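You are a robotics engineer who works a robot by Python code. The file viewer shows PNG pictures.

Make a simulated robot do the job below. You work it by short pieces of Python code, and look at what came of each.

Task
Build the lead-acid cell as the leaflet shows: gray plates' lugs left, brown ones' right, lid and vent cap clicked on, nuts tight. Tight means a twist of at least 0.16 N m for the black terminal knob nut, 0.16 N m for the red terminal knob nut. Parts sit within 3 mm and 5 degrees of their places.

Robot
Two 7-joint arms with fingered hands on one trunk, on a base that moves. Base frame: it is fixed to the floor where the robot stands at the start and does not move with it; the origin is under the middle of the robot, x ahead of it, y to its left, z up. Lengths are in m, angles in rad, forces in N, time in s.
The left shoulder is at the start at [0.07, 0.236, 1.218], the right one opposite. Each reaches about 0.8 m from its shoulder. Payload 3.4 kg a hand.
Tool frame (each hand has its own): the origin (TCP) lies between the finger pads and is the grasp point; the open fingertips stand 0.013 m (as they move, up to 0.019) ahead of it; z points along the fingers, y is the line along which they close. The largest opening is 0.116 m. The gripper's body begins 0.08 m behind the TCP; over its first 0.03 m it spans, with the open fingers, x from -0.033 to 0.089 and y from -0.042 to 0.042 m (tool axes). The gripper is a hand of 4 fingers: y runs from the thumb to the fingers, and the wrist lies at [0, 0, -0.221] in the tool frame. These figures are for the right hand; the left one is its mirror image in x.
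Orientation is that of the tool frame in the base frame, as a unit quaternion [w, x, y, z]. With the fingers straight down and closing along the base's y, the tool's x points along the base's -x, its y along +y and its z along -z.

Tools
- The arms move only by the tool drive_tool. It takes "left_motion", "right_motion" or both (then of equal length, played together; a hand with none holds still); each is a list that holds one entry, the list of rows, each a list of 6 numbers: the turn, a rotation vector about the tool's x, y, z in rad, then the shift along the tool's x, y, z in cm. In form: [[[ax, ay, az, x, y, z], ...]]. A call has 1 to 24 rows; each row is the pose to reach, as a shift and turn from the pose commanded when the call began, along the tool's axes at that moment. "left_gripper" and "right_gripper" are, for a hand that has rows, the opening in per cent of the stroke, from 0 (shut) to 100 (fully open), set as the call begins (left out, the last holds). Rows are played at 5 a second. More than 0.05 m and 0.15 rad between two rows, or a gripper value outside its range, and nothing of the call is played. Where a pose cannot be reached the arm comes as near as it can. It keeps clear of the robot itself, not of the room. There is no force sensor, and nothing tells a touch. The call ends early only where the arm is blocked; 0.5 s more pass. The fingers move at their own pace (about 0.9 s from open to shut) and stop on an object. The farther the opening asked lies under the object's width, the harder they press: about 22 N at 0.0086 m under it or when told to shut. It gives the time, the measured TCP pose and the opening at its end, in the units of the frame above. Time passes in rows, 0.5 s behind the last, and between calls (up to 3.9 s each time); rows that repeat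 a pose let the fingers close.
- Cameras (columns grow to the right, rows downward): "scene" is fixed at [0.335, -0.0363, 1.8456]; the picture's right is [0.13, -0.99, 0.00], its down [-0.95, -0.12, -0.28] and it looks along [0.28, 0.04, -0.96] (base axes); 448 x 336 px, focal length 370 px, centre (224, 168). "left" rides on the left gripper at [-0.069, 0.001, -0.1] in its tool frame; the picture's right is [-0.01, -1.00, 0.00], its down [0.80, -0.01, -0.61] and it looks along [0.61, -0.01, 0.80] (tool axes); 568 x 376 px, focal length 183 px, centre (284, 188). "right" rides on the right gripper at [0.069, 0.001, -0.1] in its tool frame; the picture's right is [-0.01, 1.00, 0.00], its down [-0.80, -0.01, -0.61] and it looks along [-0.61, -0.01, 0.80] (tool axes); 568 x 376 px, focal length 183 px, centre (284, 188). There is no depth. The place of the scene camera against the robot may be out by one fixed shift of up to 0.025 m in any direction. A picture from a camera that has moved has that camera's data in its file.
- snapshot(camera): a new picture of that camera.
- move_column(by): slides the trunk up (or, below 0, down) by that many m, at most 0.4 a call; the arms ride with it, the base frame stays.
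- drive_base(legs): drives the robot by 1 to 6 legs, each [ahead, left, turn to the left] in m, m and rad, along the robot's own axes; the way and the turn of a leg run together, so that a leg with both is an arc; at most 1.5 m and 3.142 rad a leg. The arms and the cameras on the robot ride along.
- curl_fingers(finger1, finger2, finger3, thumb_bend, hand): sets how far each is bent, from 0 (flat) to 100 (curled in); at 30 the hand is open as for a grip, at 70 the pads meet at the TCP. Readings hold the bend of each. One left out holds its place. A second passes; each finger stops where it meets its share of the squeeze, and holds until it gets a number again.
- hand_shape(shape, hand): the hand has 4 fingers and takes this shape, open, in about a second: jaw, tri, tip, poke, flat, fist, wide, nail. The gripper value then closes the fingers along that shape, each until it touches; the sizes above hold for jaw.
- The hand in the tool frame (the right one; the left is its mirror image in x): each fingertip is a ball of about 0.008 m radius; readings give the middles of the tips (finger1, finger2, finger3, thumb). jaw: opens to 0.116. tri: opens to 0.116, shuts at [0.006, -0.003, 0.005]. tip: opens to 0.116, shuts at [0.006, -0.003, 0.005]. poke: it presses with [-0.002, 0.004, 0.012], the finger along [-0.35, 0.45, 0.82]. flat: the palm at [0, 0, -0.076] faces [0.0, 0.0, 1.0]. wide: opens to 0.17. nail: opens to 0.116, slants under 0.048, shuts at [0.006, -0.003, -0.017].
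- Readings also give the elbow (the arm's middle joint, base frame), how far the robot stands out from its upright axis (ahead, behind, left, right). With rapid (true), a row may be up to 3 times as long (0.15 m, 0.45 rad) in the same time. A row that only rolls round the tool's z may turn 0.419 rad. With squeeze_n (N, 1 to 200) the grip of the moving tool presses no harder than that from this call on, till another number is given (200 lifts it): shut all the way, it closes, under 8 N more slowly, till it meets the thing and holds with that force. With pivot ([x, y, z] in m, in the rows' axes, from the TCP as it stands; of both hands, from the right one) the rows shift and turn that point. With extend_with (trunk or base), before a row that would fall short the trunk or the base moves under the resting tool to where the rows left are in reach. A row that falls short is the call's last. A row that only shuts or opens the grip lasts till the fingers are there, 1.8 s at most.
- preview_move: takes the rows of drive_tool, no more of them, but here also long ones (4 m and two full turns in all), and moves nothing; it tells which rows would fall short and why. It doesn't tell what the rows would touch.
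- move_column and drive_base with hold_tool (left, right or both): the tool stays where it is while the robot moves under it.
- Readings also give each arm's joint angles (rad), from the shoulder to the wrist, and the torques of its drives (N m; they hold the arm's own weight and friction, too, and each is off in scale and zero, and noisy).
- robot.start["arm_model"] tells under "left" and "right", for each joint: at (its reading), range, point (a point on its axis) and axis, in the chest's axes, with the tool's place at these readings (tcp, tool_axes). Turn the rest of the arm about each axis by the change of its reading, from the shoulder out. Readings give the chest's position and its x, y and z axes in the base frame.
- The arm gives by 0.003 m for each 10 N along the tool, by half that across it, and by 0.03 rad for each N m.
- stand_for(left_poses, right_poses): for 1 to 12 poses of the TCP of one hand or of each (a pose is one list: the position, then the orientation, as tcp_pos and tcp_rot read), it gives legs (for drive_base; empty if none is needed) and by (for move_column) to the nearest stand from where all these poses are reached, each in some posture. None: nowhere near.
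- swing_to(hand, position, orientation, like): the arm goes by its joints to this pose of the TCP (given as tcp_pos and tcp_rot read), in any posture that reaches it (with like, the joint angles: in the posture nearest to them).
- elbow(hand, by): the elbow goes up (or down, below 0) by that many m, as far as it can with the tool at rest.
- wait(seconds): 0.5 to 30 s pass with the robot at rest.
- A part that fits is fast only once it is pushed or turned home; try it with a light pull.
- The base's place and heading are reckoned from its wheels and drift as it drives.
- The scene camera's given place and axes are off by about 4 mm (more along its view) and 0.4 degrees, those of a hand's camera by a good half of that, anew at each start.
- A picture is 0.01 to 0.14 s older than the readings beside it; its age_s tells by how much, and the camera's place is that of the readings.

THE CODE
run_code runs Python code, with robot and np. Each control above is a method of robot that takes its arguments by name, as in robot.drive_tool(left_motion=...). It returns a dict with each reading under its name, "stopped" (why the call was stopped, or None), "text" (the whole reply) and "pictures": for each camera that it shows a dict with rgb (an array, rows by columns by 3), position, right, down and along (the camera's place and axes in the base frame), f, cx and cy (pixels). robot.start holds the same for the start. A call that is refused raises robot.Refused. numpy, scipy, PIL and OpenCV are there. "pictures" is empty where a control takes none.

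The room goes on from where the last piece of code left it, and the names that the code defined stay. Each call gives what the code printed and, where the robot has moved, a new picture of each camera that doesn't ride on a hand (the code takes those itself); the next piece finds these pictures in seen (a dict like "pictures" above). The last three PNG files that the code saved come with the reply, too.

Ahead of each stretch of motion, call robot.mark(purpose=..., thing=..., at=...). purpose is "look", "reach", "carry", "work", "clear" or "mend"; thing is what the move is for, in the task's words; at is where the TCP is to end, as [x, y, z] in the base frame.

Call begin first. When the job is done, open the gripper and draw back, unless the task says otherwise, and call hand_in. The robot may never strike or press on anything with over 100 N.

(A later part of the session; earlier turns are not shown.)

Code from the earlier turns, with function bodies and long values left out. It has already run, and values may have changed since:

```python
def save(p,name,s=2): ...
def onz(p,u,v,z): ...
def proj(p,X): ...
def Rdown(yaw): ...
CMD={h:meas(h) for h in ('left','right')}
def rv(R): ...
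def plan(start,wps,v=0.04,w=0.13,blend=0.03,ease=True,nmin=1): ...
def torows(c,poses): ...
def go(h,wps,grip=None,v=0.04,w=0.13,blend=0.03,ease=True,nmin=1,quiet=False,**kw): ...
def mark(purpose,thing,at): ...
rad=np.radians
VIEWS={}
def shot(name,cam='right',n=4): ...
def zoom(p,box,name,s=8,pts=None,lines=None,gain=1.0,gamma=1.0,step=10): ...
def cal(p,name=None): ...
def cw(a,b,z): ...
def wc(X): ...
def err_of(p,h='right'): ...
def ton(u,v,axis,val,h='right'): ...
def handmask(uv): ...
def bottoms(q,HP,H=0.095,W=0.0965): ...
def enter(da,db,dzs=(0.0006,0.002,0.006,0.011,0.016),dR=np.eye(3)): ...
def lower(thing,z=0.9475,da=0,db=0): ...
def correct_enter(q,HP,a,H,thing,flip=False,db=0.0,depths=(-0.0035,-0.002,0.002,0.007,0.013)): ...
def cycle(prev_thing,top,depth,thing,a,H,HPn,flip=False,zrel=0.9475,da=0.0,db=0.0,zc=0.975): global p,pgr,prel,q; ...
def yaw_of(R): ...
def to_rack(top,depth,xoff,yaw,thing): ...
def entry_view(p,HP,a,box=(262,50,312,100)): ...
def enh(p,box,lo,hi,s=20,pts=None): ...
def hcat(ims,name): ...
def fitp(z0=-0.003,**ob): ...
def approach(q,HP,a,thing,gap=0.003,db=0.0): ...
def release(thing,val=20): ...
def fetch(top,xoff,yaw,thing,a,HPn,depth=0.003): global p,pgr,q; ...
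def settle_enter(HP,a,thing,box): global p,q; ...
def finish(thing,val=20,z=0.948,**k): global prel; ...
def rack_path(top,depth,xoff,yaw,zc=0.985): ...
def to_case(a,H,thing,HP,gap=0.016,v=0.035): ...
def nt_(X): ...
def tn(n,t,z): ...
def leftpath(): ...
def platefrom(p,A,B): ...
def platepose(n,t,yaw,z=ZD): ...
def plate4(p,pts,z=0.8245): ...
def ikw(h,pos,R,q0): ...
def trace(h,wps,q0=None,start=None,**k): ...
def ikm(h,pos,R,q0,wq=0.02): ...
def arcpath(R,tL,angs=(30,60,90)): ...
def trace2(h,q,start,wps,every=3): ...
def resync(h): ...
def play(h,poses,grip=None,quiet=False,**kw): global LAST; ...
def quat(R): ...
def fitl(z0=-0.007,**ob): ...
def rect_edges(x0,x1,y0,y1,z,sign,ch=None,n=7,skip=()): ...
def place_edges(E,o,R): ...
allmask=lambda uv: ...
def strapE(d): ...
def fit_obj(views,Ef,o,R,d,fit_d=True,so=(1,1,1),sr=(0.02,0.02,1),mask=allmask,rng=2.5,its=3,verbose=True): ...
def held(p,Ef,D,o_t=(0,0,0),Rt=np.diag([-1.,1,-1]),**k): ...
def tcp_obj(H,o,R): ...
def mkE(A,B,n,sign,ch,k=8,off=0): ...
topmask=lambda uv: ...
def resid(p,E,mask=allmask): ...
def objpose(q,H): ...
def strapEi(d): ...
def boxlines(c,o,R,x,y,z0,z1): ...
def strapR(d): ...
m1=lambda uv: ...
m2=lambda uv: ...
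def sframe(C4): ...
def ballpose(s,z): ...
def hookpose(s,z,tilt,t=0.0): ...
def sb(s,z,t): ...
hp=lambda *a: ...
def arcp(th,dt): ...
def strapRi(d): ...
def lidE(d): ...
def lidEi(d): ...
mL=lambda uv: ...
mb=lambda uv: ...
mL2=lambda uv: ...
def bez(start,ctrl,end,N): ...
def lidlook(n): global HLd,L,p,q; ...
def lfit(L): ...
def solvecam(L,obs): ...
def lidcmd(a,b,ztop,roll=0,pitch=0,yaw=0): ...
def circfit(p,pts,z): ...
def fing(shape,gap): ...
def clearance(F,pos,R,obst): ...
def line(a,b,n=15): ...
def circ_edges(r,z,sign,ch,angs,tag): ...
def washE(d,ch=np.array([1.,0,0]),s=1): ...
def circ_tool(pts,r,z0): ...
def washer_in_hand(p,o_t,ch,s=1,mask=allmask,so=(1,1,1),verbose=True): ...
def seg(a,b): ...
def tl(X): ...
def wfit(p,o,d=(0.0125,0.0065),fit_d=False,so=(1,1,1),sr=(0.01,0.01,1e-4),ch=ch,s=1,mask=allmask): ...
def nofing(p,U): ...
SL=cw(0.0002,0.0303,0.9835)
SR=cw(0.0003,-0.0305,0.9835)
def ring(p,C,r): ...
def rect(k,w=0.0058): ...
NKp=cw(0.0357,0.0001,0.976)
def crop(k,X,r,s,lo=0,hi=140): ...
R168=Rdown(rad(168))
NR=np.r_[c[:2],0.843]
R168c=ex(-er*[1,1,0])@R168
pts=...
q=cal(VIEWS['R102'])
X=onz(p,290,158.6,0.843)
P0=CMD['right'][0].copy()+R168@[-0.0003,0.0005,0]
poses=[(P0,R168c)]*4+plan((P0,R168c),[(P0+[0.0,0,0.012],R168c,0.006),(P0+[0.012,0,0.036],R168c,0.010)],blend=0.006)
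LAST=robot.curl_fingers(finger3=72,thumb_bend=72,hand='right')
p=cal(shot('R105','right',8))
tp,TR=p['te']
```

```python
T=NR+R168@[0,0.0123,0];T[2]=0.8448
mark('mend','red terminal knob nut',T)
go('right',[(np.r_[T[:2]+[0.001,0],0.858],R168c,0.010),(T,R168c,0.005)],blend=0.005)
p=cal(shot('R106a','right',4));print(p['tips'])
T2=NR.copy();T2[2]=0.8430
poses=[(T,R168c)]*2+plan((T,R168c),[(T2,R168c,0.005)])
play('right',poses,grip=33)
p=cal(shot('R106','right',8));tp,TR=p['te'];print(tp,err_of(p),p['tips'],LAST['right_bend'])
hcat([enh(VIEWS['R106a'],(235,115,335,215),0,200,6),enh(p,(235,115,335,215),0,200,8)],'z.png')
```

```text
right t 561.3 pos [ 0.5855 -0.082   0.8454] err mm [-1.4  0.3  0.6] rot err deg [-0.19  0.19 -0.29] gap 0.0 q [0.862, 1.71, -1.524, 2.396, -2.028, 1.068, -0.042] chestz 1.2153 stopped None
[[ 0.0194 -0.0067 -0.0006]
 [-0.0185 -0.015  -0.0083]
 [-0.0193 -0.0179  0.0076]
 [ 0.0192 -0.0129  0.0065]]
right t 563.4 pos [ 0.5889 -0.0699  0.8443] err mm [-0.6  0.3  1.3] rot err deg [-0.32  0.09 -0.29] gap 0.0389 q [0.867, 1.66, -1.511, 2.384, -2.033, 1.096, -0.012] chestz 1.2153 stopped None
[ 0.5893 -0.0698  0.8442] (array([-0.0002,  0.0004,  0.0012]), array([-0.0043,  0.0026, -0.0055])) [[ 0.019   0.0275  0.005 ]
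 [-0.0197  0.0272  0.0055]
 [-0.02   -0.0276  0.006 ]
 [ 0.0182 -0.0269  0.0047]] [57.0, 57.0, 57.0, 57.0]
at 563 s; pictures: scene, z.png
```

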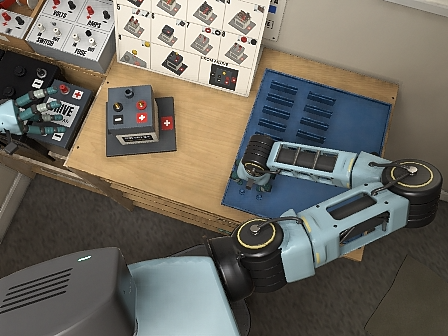

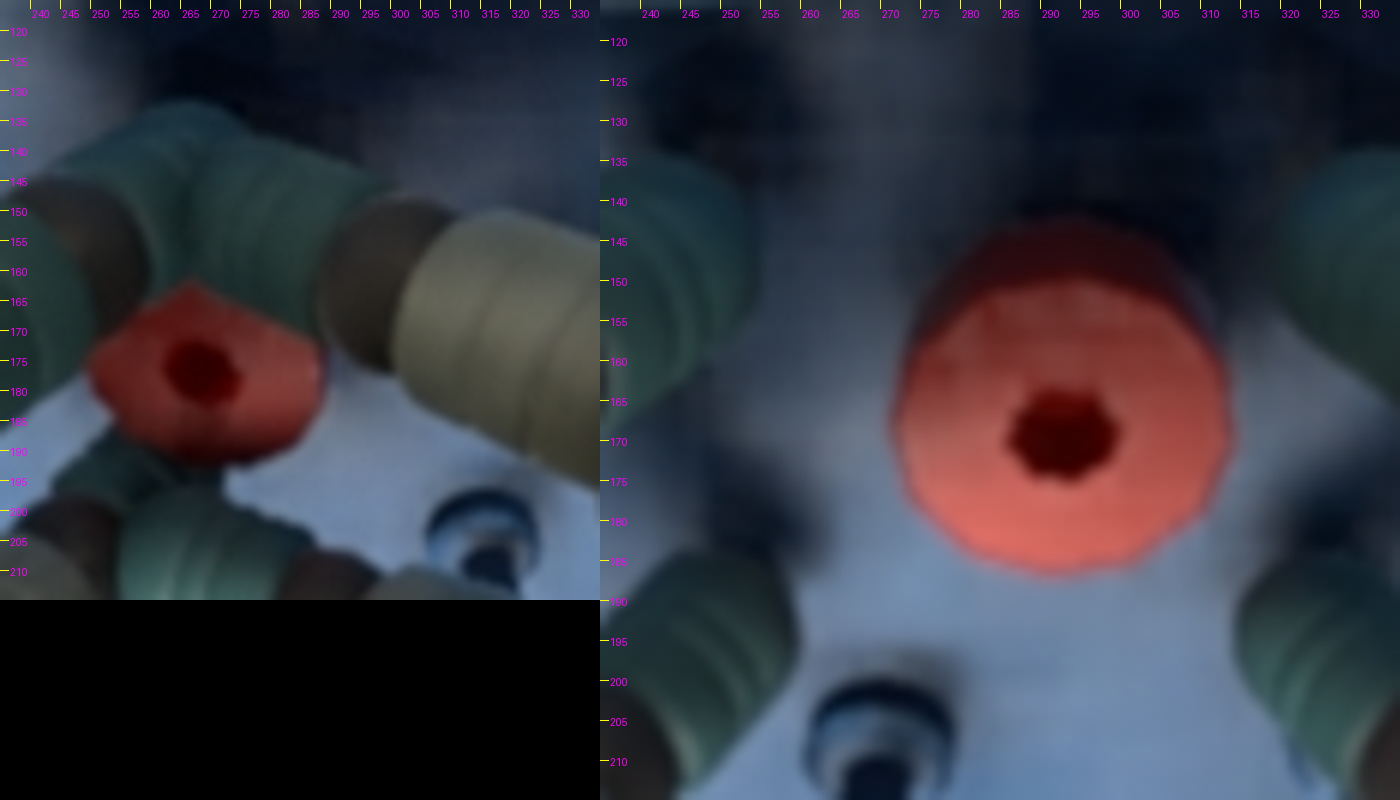

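```python
X=onz(p,293,169.5,0.843);print(tl(X));ep,er=err_of(p)
NR=X.copy()
T=X-ep*[1,1,0];T[2]=0.8418
mark('reach','red terminal knob nut',T)
go('right',[(T,R168c,0.004)],grip=18)
p=cal(shot('R107a','right',4));tp,TR=p['te'];print(tp)
hcat([enh(p,(235,115,335,215),0,200,8,pts=[proj(p,tp+TR@[0,0,tp[2]-0.843])])],'z.png')
```

```text
[4.8 3.5 1.2]
right t 565.3 pos [ 0.5921 -0.0751  0.8415] err mm [-1.3 -0.4 -0.3] rot err deg [-0.19  0.19 -0.29] gap 0.0208 q [0.864, 1.667, -1.51, 2.368, -2.023, 1.086, -0.033] chestz 1.2153 stopped None
[ 0.5931 -0.0748  0.8413]
at 565 s; pictures: scene, z.png
```

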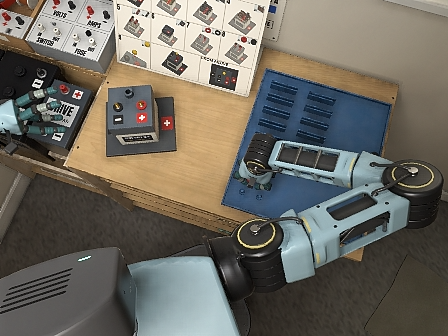

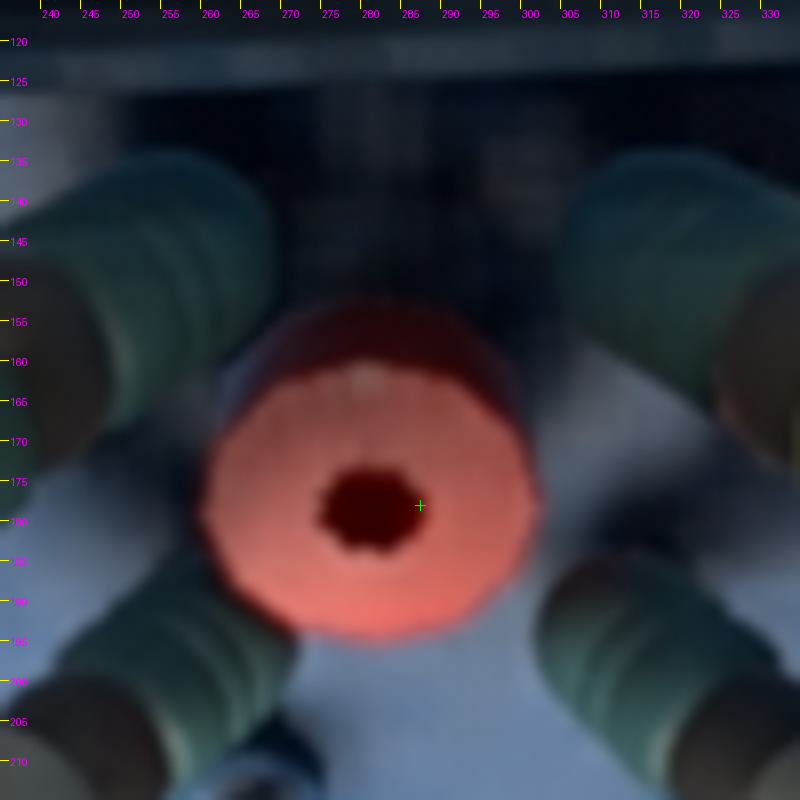

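```python
X=onz(p,281.5,178.7,0.843);o=tl(X);print(o)
P0=CMD['right'][0]+R168@[o[0]*1e-3,o[1]*1e-3,0]
mark('carry','red terminal knob nut',np.r_[SR[:2],0.99])
poses=[(P0,R168c)]*6+plan((P0,R168c),[(P0+[0.0,0,0.012],R168c,0.006),(P0+[0.010,0,0.032],R168c,0.010)],blend=0.006)
play('right',poses,grip=0,squeeze_n=7)
p=cal(shot('R108','right',8));tp,TR=p['te'];print(tp,err_of(p),p['tips'],LAST['right_bend'])
hcat([enh(p,(245,125,335,215),0,200,10)],'z.png')
```

```text
[-0.4 -3.9 -1.7]
right t 568.3 pos [ 0.6015 -0.0704  0.8739] err mm [-2.4  0.4  0.1] rot err deg [-0.32  0.09 -0.29] gap 0.0 q [0.916, 1.703, -1.433, 2.4, -1.913, 1.166, -0.079] chestz 1.2153 stopped None
[ 0.6031 -0.0706  0.8742] (array([-0.0007,  0.0002,  0.0004]), array([-0.0044,  0.0024, -0.0054])) [[ 0.019   0.0027  0.0036]
 [-0.0185  0.0024  0.0035]
 [-0.0191 -0.0033  0.0035]
 [ 0.0196 -0.0036  0.0043]] [72.0, 72.0, 72.0, 70.0]
at 568 s; pictures: scene, z.png
```

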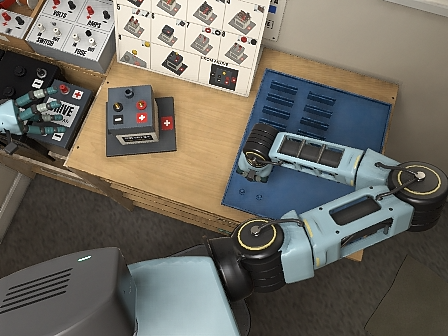

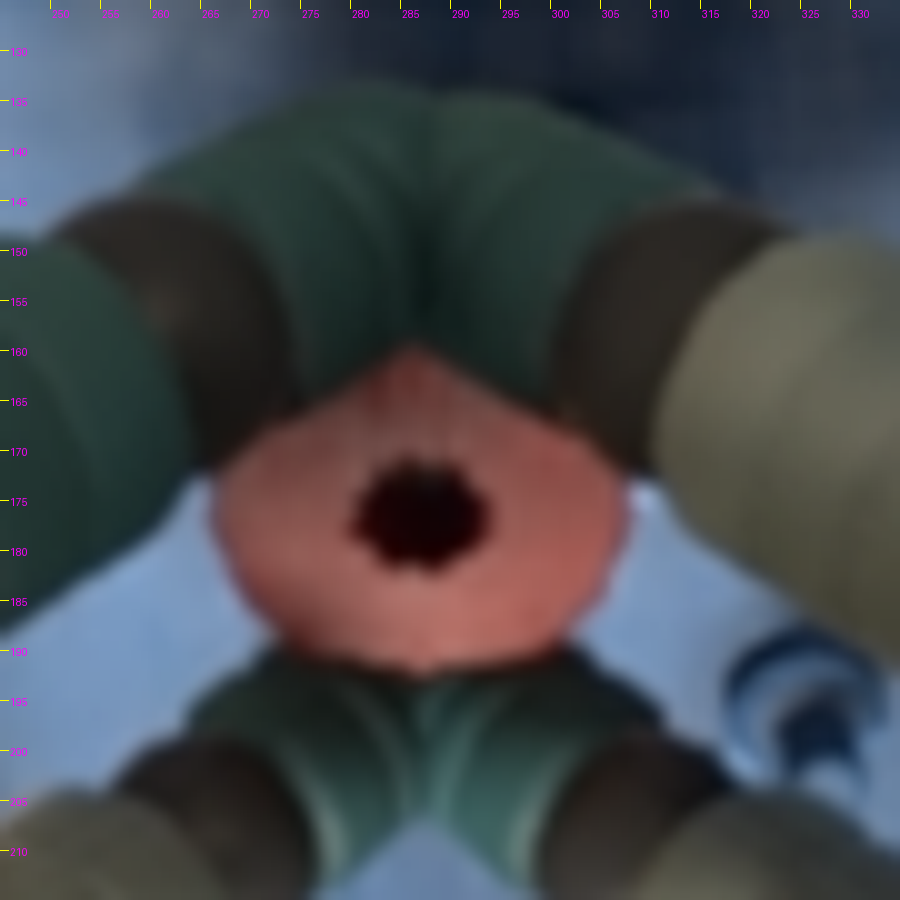

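```python
def nutpose(p,uv,w=None):
    return np.round(ton(uv[0],uv[1],0,0.0)*1e3,1)
print(nutpose(p,(287,176.3)))
P0=CMD['right'][0];M=np.array([0.675,0.09,0.915]);RM=Rdown(rad(240))
poses=bez(CMD['right'],[P0+[0.04,0.04,0.015]],(M,RM),14)
print(max(np.linalg.norm(rv(a[1].T@b[1])) for a,b in zip(poses[:-1],poses[1:])),np.round(wc(M),3))
play('right',poses)
p=cal(shot('R109','right',8));tp,TR=p['te'];print(tp,err_of(p),p['tips'],LAST['right_bend'])
hcat([enh(VIEWS['R108'],(255,150,320,205),0,200,10),enh(p,(255,150,320,205),0,200,10)],'z.png')
```

```text
[ 0.  -0.3  0.6]
0.1398166217710968 [-0.071 -0.167  0.915]
right t 571.4 pos [0.6739 0.0898 0.9148] err mm [-1.1 -0.2 -0.2] rot err deg [-0.17  0.3  -0.25] gap 0.0 q [1.182, 1.044, -1.377, 1.991, -1.805, 1.518, -1.175] chestz 1.217 stopped None
[0.6745 0.0913 0.9149] (array([-0.0005,  0.0013, -0.0001]), array([-0.0043,  0.0056, -0.0044])) [[ 0.019   0.0027  0.0036]
 [-0.0185  0.0024  0.0035]
 [-0.0191 -0.0033  0.0035]
 [ 0.0196 -0.0036  0.0043]] [72.0, 72.0, 72.0, 70.0]
at 571 s; pictures: scene, z.png
```

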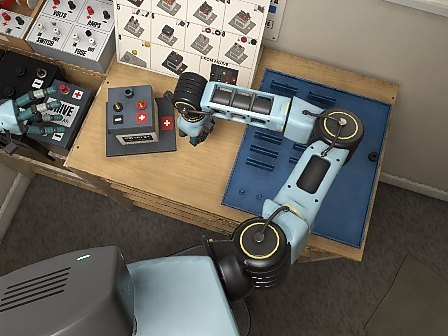

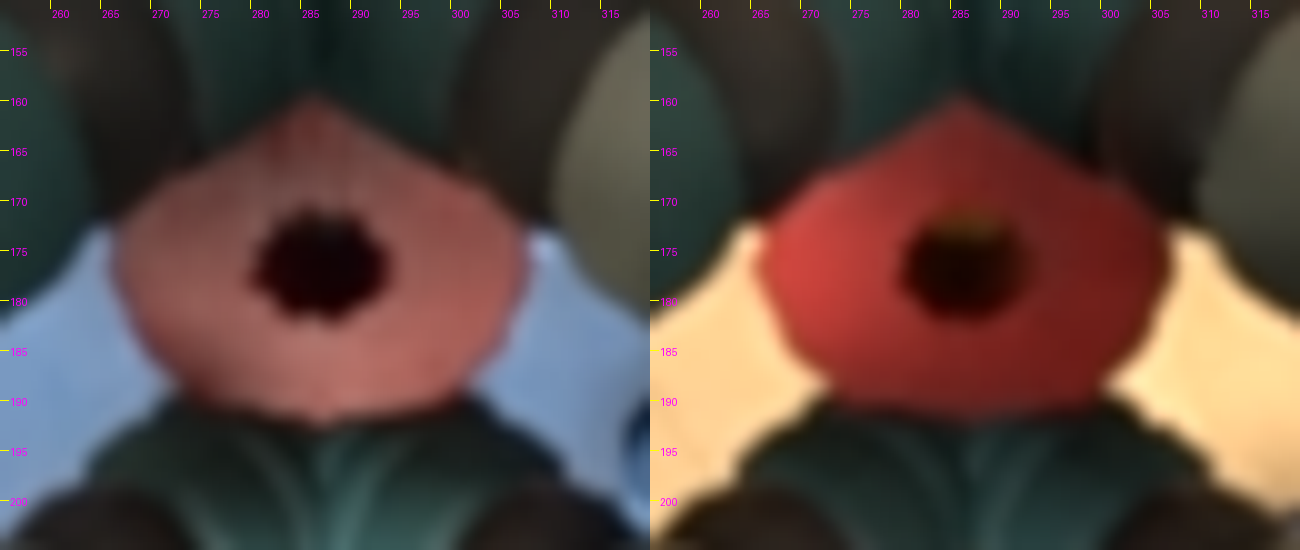

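```python
R325=Rdown(rad(325))
T=SR.copy();T[2]=1.006
P0=CMD['right'][0]
poses=bez(CMD['right'],[P0+[0.01,0.04,0.10],T+[0,-0.015,0.045]],(T,R325),17)
print(max(np.linalg.norm(rv(a[1].T@b[1])) for a,b in zip(poses[:-1],poses[1:])),[ (round(float(wc(x[0])[1]),3),round(float(x[0][2]),3)) for x in poses])
t=robot.preview_move(right_motion=[torows(CMD['right'],poses)])['text'];print(t)
if 'every row is in reach' in t:
    play('right',poses)
    p=cal(shot('R110','right',8));tp,TR=p['te'];print(tp,err_of(p),p['tips'],LAST['right_bend'])
    Ll=cal(shot('L110','left',8));save(p,'r.png',2)
    hcat([enh(p,(255,125,320,205),0,200,9),enh(Ll,(205,40,295,125),0,220,9)],'z.png')
```

```text
0.13688286678410444 [(-0.167, 0.917), (-0.165, 0.922), (-0.161, 0.929), (-0.156, 0.94), (-0.15, 0.952), (-0.141, 0.966), (-0.131, 0.98), (-0.119, 0.993), (-0.105, 1.005), (-0.091, 1.015), (-0.076, 1.022), (-0.061, 1.025), (-0.048, 1.024), (-0.039, 1.019), (-0.033, 1.012), (-0.031, 1.008), (-0.03, 1.006)]
every row is in reach
right fingertips at the last pose, as now bent (base frame): [[0.699, 0.253, 1.001], [0.73, 0.232, 1.001], [0.727, 0.227, 1.001], [0.696, 0.248, 1.001]]
right t 575.6 pos [0.7129 0.241  1.0061] err mm [0.4 1.5 0.1] rot err deg [-0.11  0.03 -0.38] gap 0.0 q [1.468, 0.496, -1.386, 1.428, -1.684, 1.693, -2.672] chestz 1.2145 stopped None
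[0.7125 0.2413 1.0058] (array([ 0.    ,  0.0018, -0.0002]), array([-0.0027, -0.0009, -0.0067])) [[ 0.019   0.0027  0.0036]
 [-0.0185  0.0024  0.0035]
 [-0.0191 -0.0033  0.0035]
 [ 0.0196 -0.0036  0.0043]] [72.0, 72.0, 72.0, 70.0]
at 576 s; pictures: scene, r.png, z.png
```

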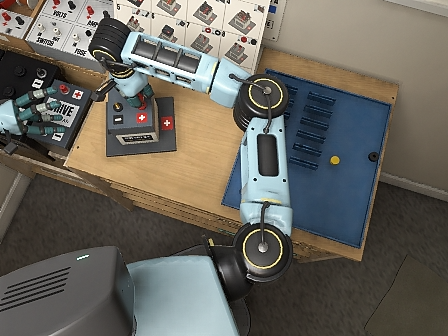

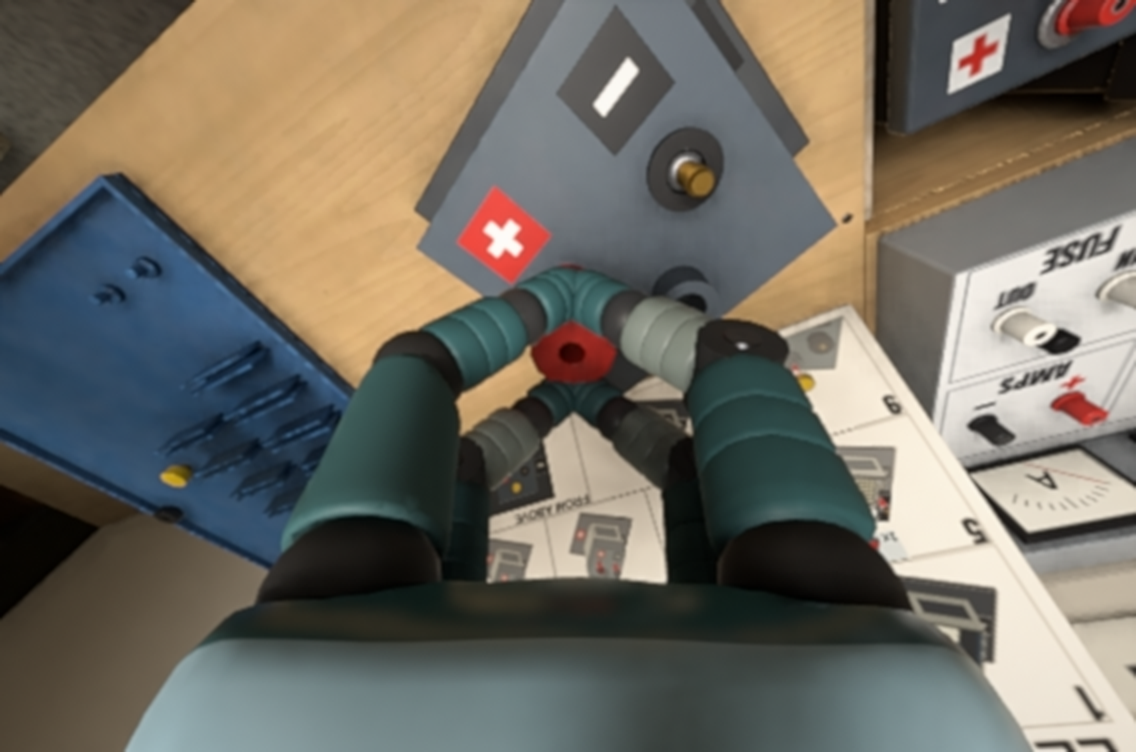

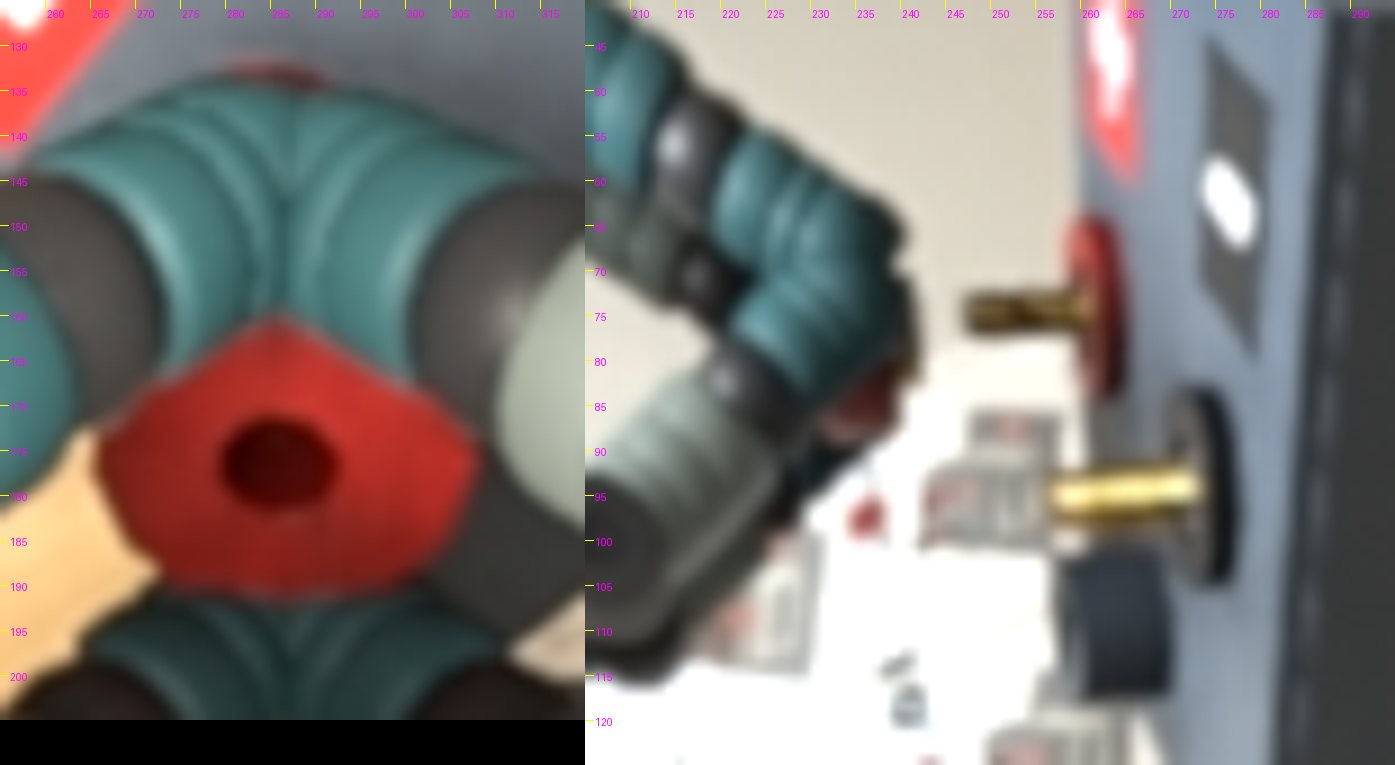

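```python
zoom(p,(220,55,375,160),'z.png',8,gain=1.3,gamma=0.9,step=5,lines=[ring(p,NKp,0.012),ring(p,SL,0.0035),ring(p,SL-[0,0,0.019],0.0128),ring(p,SR-[0,0,0.019],0.0128)])
print('SR in tool',tl(SR),'SL',tl(SL))
print('nut',nutpose(p,(286,176.5)))
for k in ('R88','R98','R80'):
    q=cal(VIEWS[k])
q=cal(VIEWS['R80']);print('plus',wc(onz(q,385,52,0.960)),[np.round(wc(onz(q,u,v,0.96)),4) for u,v in((383,11.5),(421.5,35.5),(389,87.3),(352.5,69))])
print('plus now',[np.round(wc(onz(p,u,v,0.96)),4) for u,v in((248,92.3),(228.5,120.5),(254.5,142.5),(275.5,117.3))])
```

```text
SR in tool [-1.  -1.5 22.3] SL [44.9 38.5 22.1]
nut [ 0.  -1.   0.3]
plus [-0.0332 -0.0306  0.96  ] [array([-0.0213, -0.0437,  0.96  ]), array([-0.0467, -0.0433,  0.96  ]), array([-0.0471, -0.0172,  0.96  ]), array([-0.0207, -0.0173,  0.96  ])]
plus now [array([-0.0479, -0.0157,  0.96  ]), array([-0.0484, -0.0422,  0.96  ]), array([-0.0225, -0.0439,  0.96  ]), array([-0.0221, -0.0163,  0.96  ])]
at 576 s; pictures: z.png
```

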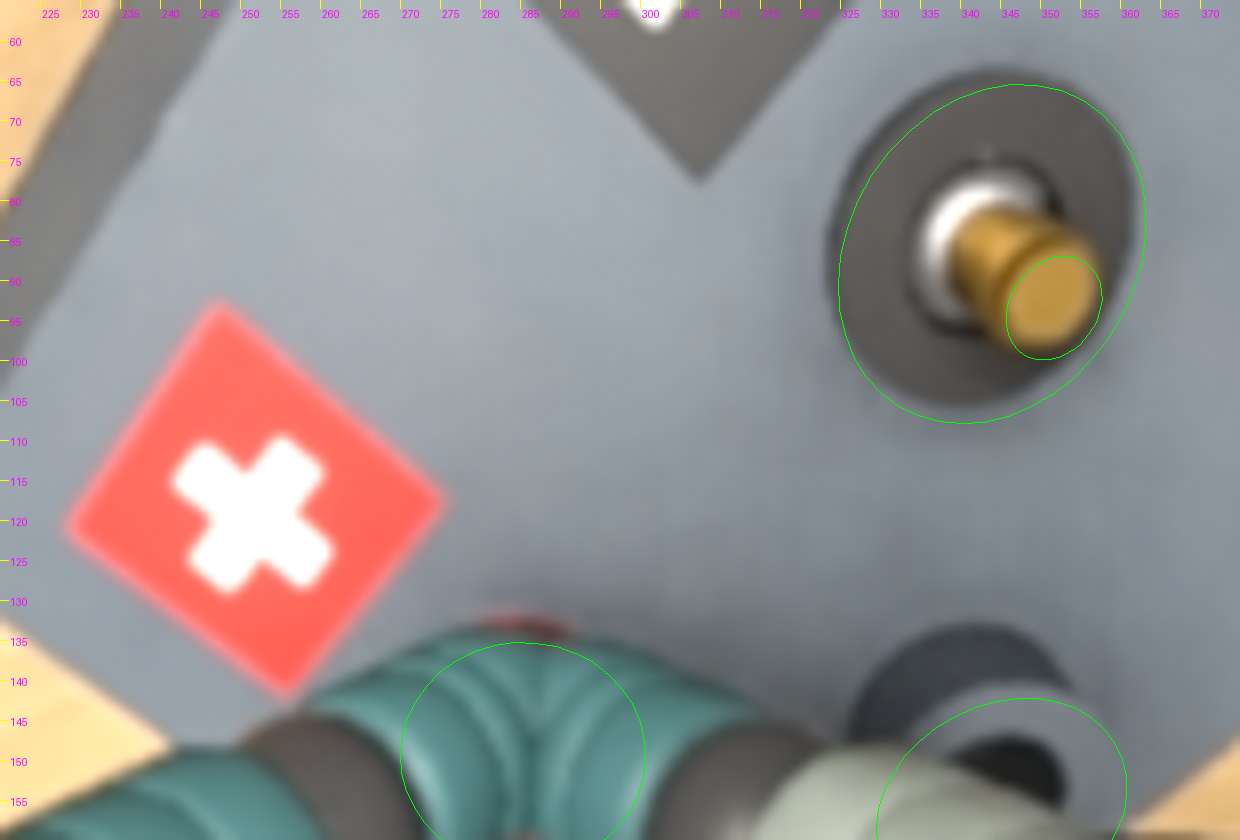

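```python
P0=CMD['right'][0].copy()+R325@[0.0004,-0.0012,0]
mark('carry','red terminal knob nut',np.r_[P0[:2],0.985])
go('right',[(np.r_[P0[:2],1.0005],R325,0.003)])
def chk(n):
    global p,tp,TR,Ll
    p=cal(shot('R%s'%n,'right',8));tp,TR=p['te'];print(np.round(tp,4),'err',np.round(err_of(p)[0]*1e3,1),'tips',np.round(p['tips']*1e3,1).tolist(),'tau',LAST['right_joint torques'])
    Ll=cal(shot('L%s'%n,'left',12))
    return p
chk(111)
print('SR in tool',tl(SR))
zoom(p,(220,55,375,205),'z1.png',6,gain=1.3,gamma=0.9,step=5,lines=[ring(p,NKp,0.012),ring(p,SL,0.0035),ring(p,SL-[0,0,0.019],0.0128),ring(p,SR-[0,0,0.0235],0.0128)])
hcat([enh(Ll,(222,55,272,100),0,220,18)],'z.png')
```

```text
right t 577.0 pos [0.7112 0.2391 0.9998] err mm [-0.3  0.3 -0.7] rot err deg [-0.14 -0.07 -0.38] gap 0.0 q [1.459, 0.501, -1.391, 1.44, -1.689, 1.682, -2.667] chestz 1.2145 stopped None
[0.7113 0.2397 0.9999] err [-0.2  1.  -0.6] tips [[19.0, 2.7, 3.6], [-18.5, 2.4, 3.5], [-19.1, -3.3, 3.5], [19.9, -2.8, 4.5]] tau [17.18, 0.16, 6.38, 0.77, 0.03, 0.16, -0.06]
SR in tool [-1.1  0.5 16.4]
at 577 s; pictures: scene, z1.png, z.png
```

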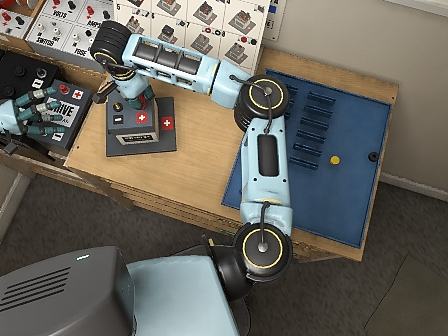

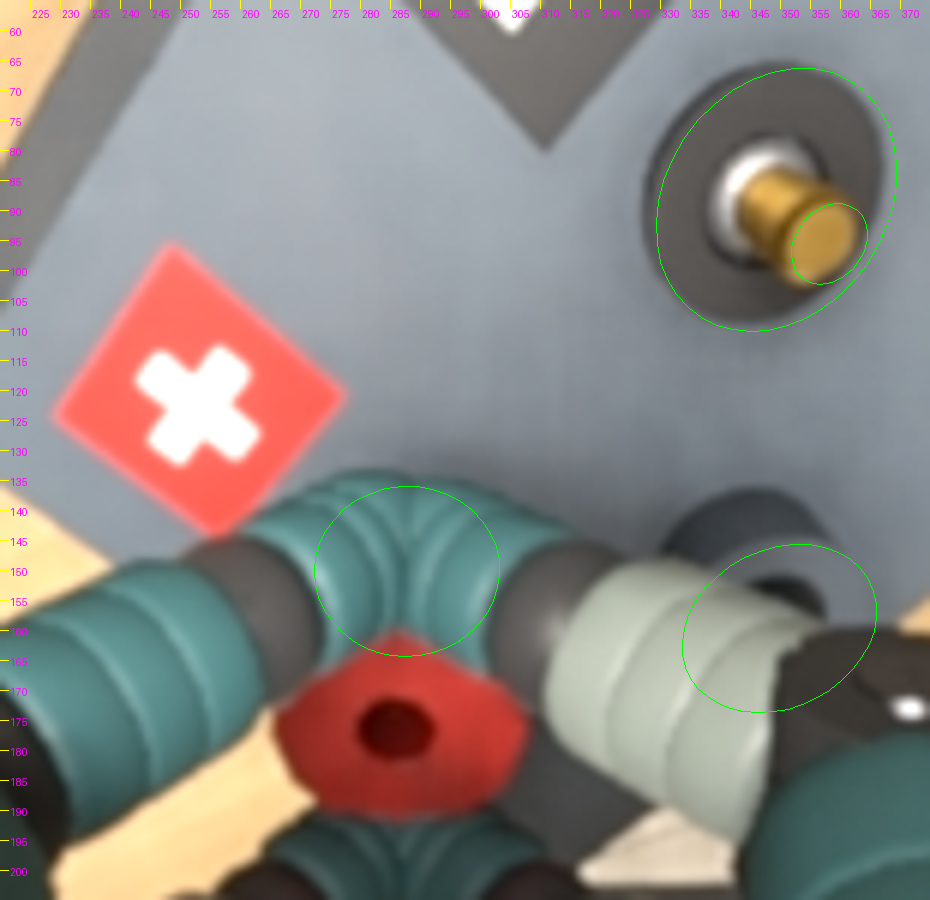

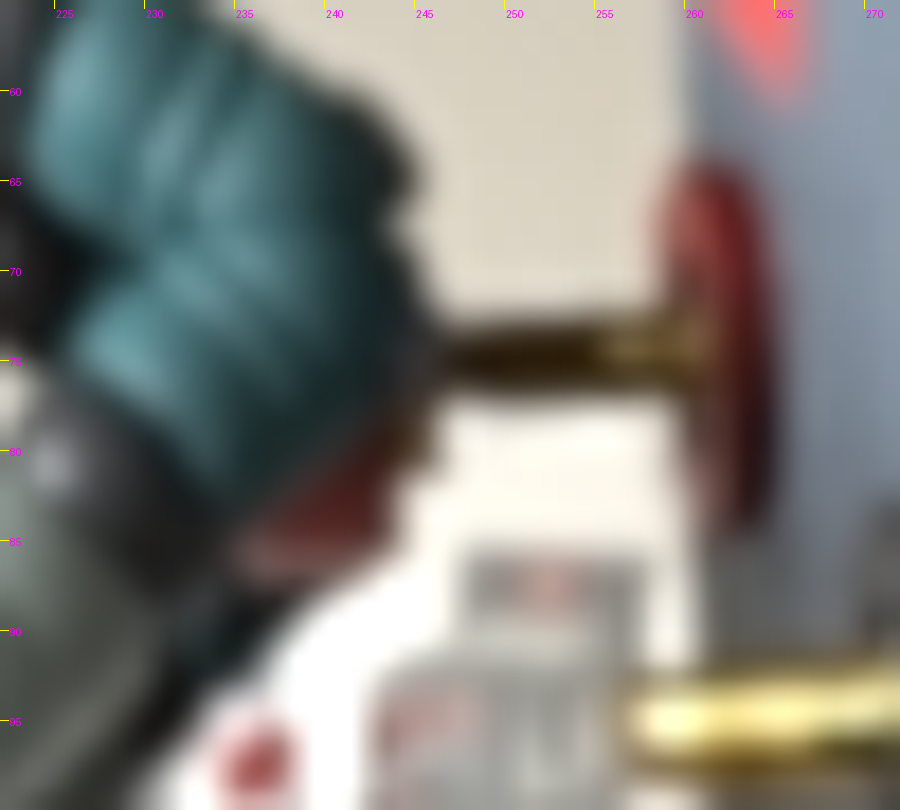

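```python
P0=CMD['right'][0].copy()
go('right',[(np.r_[P0[:2],0.993],R325,0.002)])
chk(112)
hcat([enh(p,(255,140,320,205),0,200,10),enh(Ll,(222,55,272,100),0,220,15)],'z.png')
```

```text
right t 578.6 pos [0.7119 0.2385 0.9927] err mm [ 0.4 -0.3 -0.3] rot err deg [-0.14 -0.07 -0.38] gap 0.0 q [1.449, 0.504, -1.396, 1.44, -1.696, 1.67, -2.669] chestz 1.2145 stopped None
[0.7121 0.2392 0.9926] err [ 0.6  0.5 -0.4] tips [[19.0, 2.7, 3.6], [-18.5, 2.4, 3.5], [-19.1, -3.3, 3.5], [19.9, -2.8, 4.5]] tau [16.79, 1.24, 6.34, 0.99, 0.0, 0.13, -0.04]
at 579 s; pictures: scene, z.png
```

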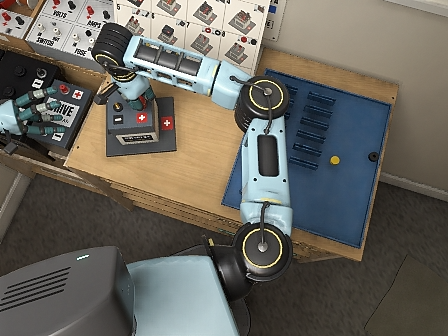

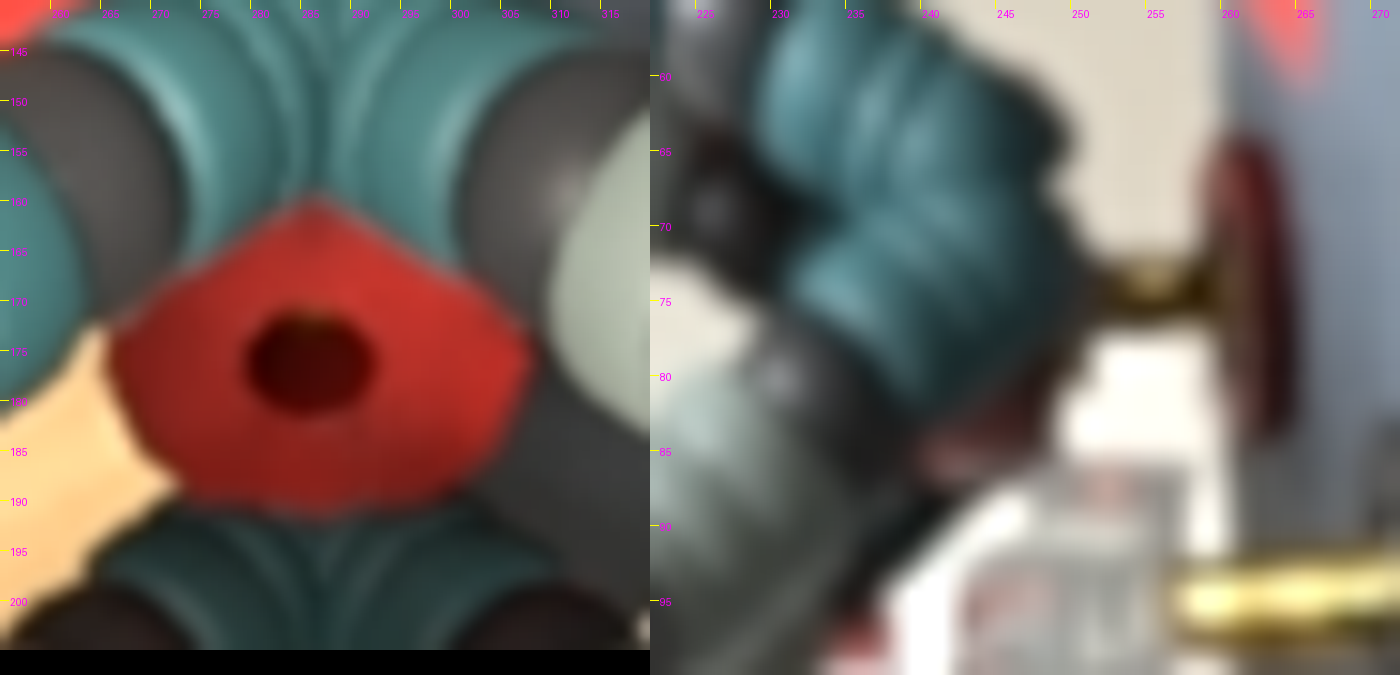

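```python
P0=CMD['right'][0].copy()
go('right',[(np.r_[P0[:2],0.985],R325,0.002)])
chk(113)
hcat([enh(p,(255,140,320,205),0,200,10),enh(Ll,(222,55,272,100),0,220,15)],'z.png')
```

```text
right t 580.1 pos [0.7123 0.2397 0.9854] err mm [0.8 0.9 0.4] rot err deg [-0.11  0.03 -0.38] gap 0.0 q [1.436, 0.504, -1.403, 1.438, -1.705, 1.656, -2.67] chestz 1.2145 stopped None
[0.7123 0.2399 0.9852] err [0.8 1.2 0.2] tips [[19.2, 3.7, 4.9], [-18.5, 2.4, 3.5], [-19.1, -3.3, 3.5], [19.9, -2.8, 4.5]] tau [15.38, 0.55, 5.6, 0.3, -0.18, 0.23, -0.08]
at 580 s; pictures: scene, z.png
```

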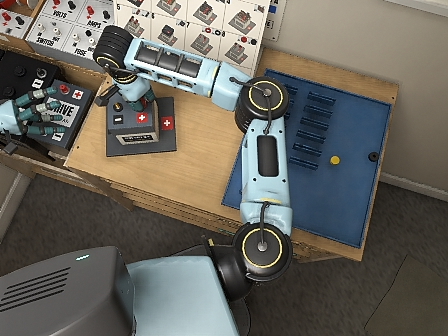

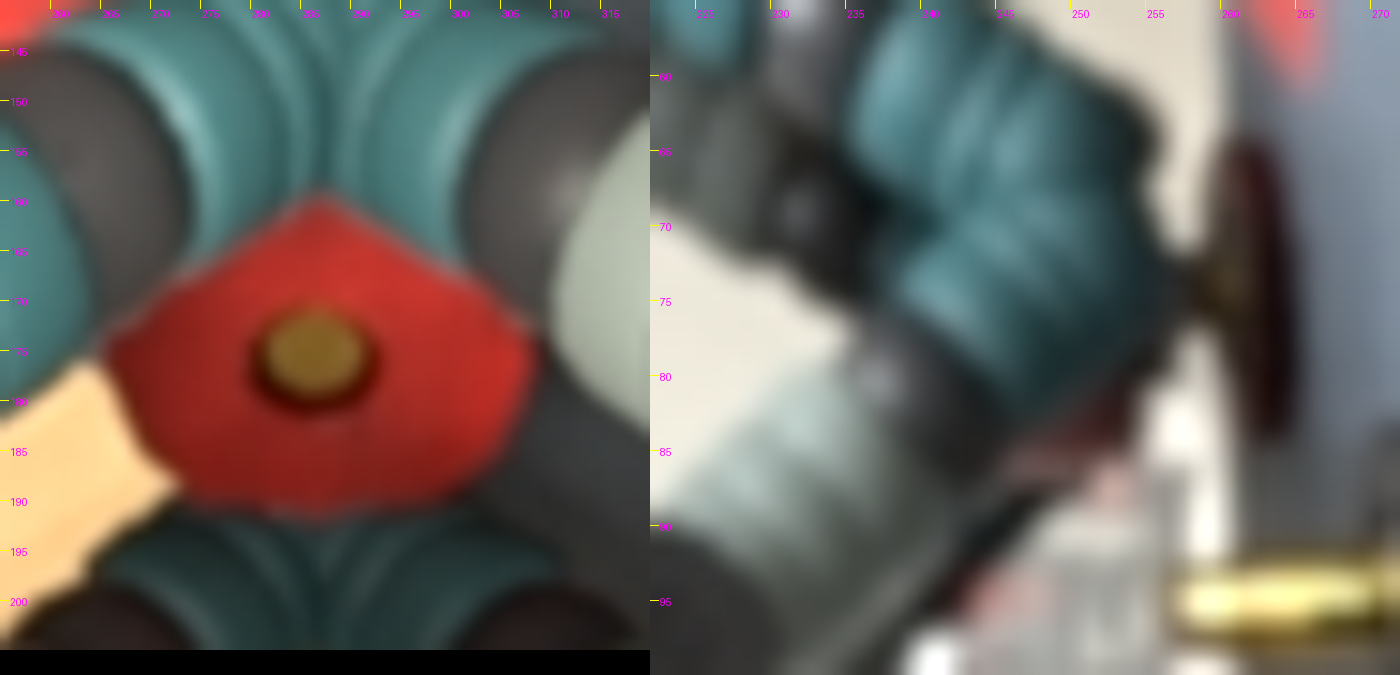

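```python
P0=CMD['right'][0].copy()+np.array([-0.0003,-0.0003,0])
mark('work','red terminal knob nut',np.r_[P0[:2],0.983])
poses=[(np.r_[P0[:2],0.9838],R325),(np.r_[P0[:2],0.983],R325)]+[(np.r_[P0[:2],0.983],Rdown(rad(325-a))) for a in (8,24,44,64,80,90)]
play('right',poses)
chk(114)
hcat([enh(p,(255,140,320,205),0,200,10),enh(Ll,(222,55,272,100),0,220,15)],'z.png')
```

```text
right t 582.3 pos [0.7104 0.2375 0.9843] err mm [-0.8 -1.   1.3] rot err deg [0.1  0.31 0.03] gap 0.0 q [1.393, 0.501, -1.347, 1.44, -1.742, 1.682, -1.114] chestz 1.2153 stopped None
[0.711  0.2387 0.9837] err [-0.2  0.2  0.7] tips [[19.2, 3.7, 4.9], [-18.8, 4.6, 3.9], [-19.4, -3.0, 3.2], [20.0, -3.2, 5.1]] tau [14.28, 0.18, 4.88, 0.76, 0.13, 0.16, 0.04]
at 582 s; pictures: scene, z.png
```

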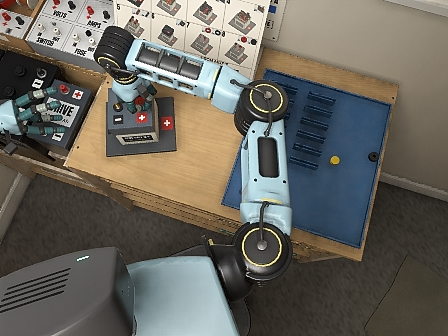

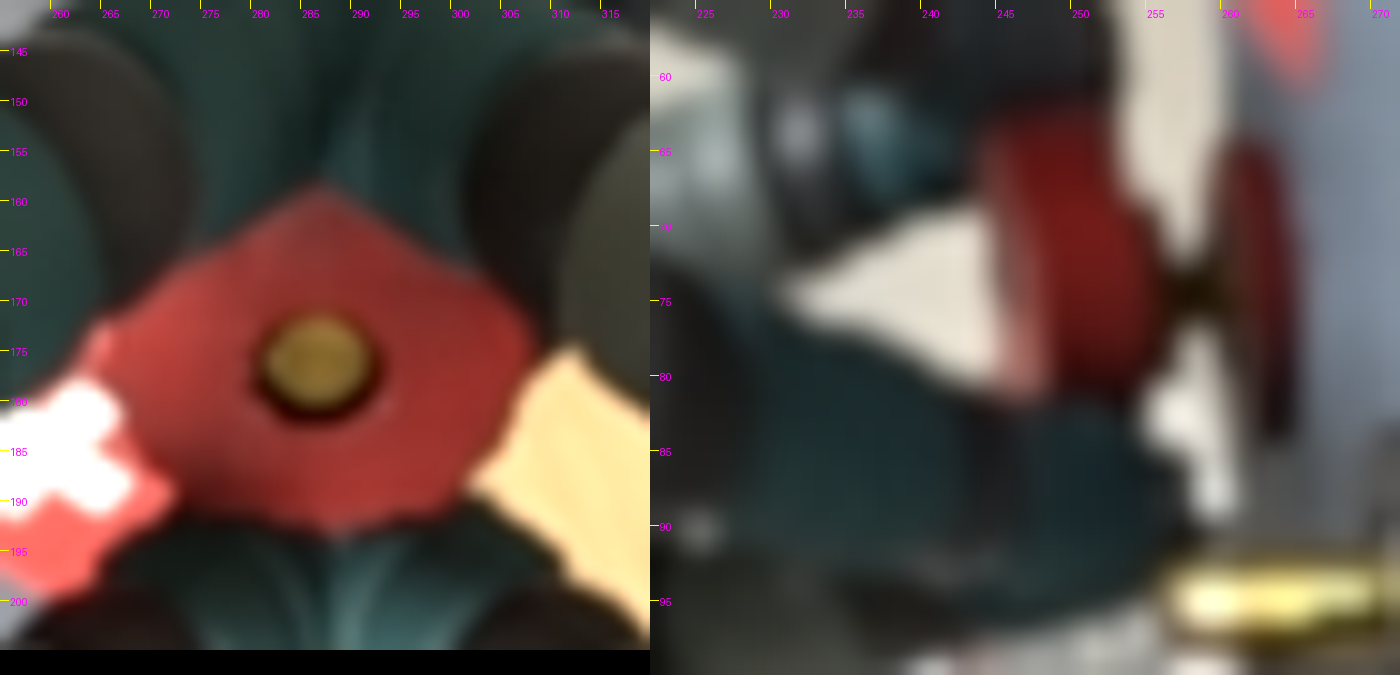

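```python
def turn(y0,y1,z0,z1,xy,step=22,**kw):
    n=int(np.ceil(abs(y1-y0)/step))+1
    s=np.r_[0.5,np.ones(n-2),0.5];s=np.cumsum(s)/s.sum()
    return play('right',[(np.r_[xy,z0+(z1-z0)*t],Rdown(rad(y0+(y1-y0)*t))) for t in s],**kw)
XY=P0[:2].copy()
turn(235,115,0.983,0.9826,XY)
chk(115)
hcat([enh(p,(255,140,320,205),0,200,10),enh(Ll,(222,55,272,100),0,220,15)],'z.png')
```

```text
right t 584.3 pos [0.7111 0.2393 0.9825] err mm [-0.1  0.8 -0.1] rot err deg [ 0.12  0.19 -0.25] gap 0.0 q [1.325, 0.482, -1.251, 1.436, -1.817, 1.737, 0.972] chestz 1.2153 stopped None
[0.7119 0.2401 0.9825] err [ 0.8  1.6 -0.1] tips [[19.2, 3.7, 4.9], [-19.6, 4.2, 5.4], [-19.4, -3.0, 3.2], [19.6, -4.0, 5.3]] tau [15.18, 1.62, 4.66, 1.26, -0.26, 0.3, 0.01]
at 585 s; pictures: scene, z.png
```

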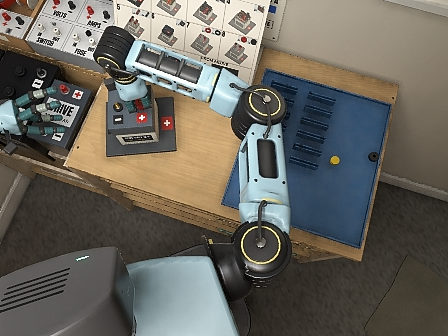

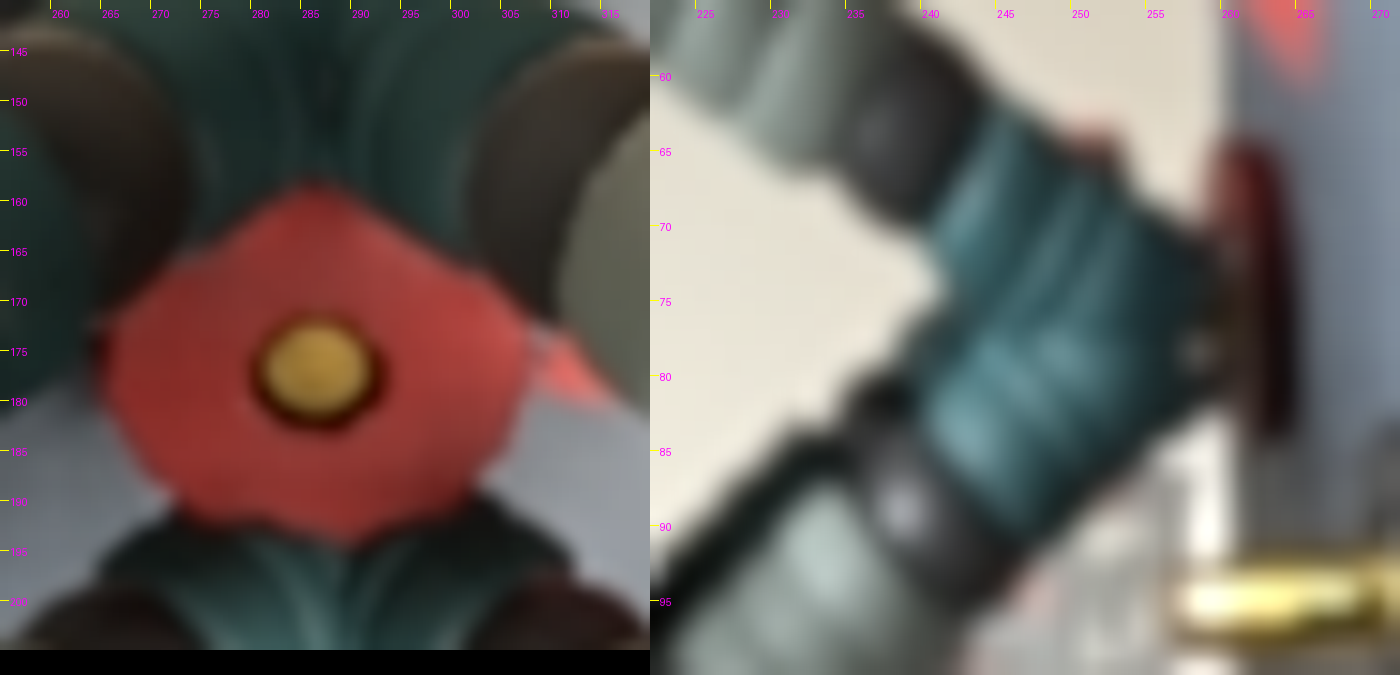

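```python
turn(115,5,0.9826,0.9822,XY)
chk(116)
hcat([enh(p,(255,140,320,205),0,200,10),enh(Ll,(222,55,272,100),0,220,15)],'z.png')
```

```text
right t 586.3 pos [0.7115 0.2389 0.9817] err mm [ 0.3  0.4 -0.5] rot err deg [-0.01  0.34 -0.07] gap 0.0 q [1.236, 0.45, -1.124, 1.435, -1.915, 1.81, 2.866] chestz 1.2153 stopped None
[0.7114 0.2393 0.9818] err [ 0.2  0.8 -0.4] tips [[19.2, 3.7, 4.9], [-19.9, 4.9, 5.1], [-19.1, -1.0, 3.0], [19.6, -4.0, 5.3]] tau [15.04, 0.4, 5.46, 1.64, 0.03, 0.23, 0.0]
at 586 s; pictures: scene, z.png
```

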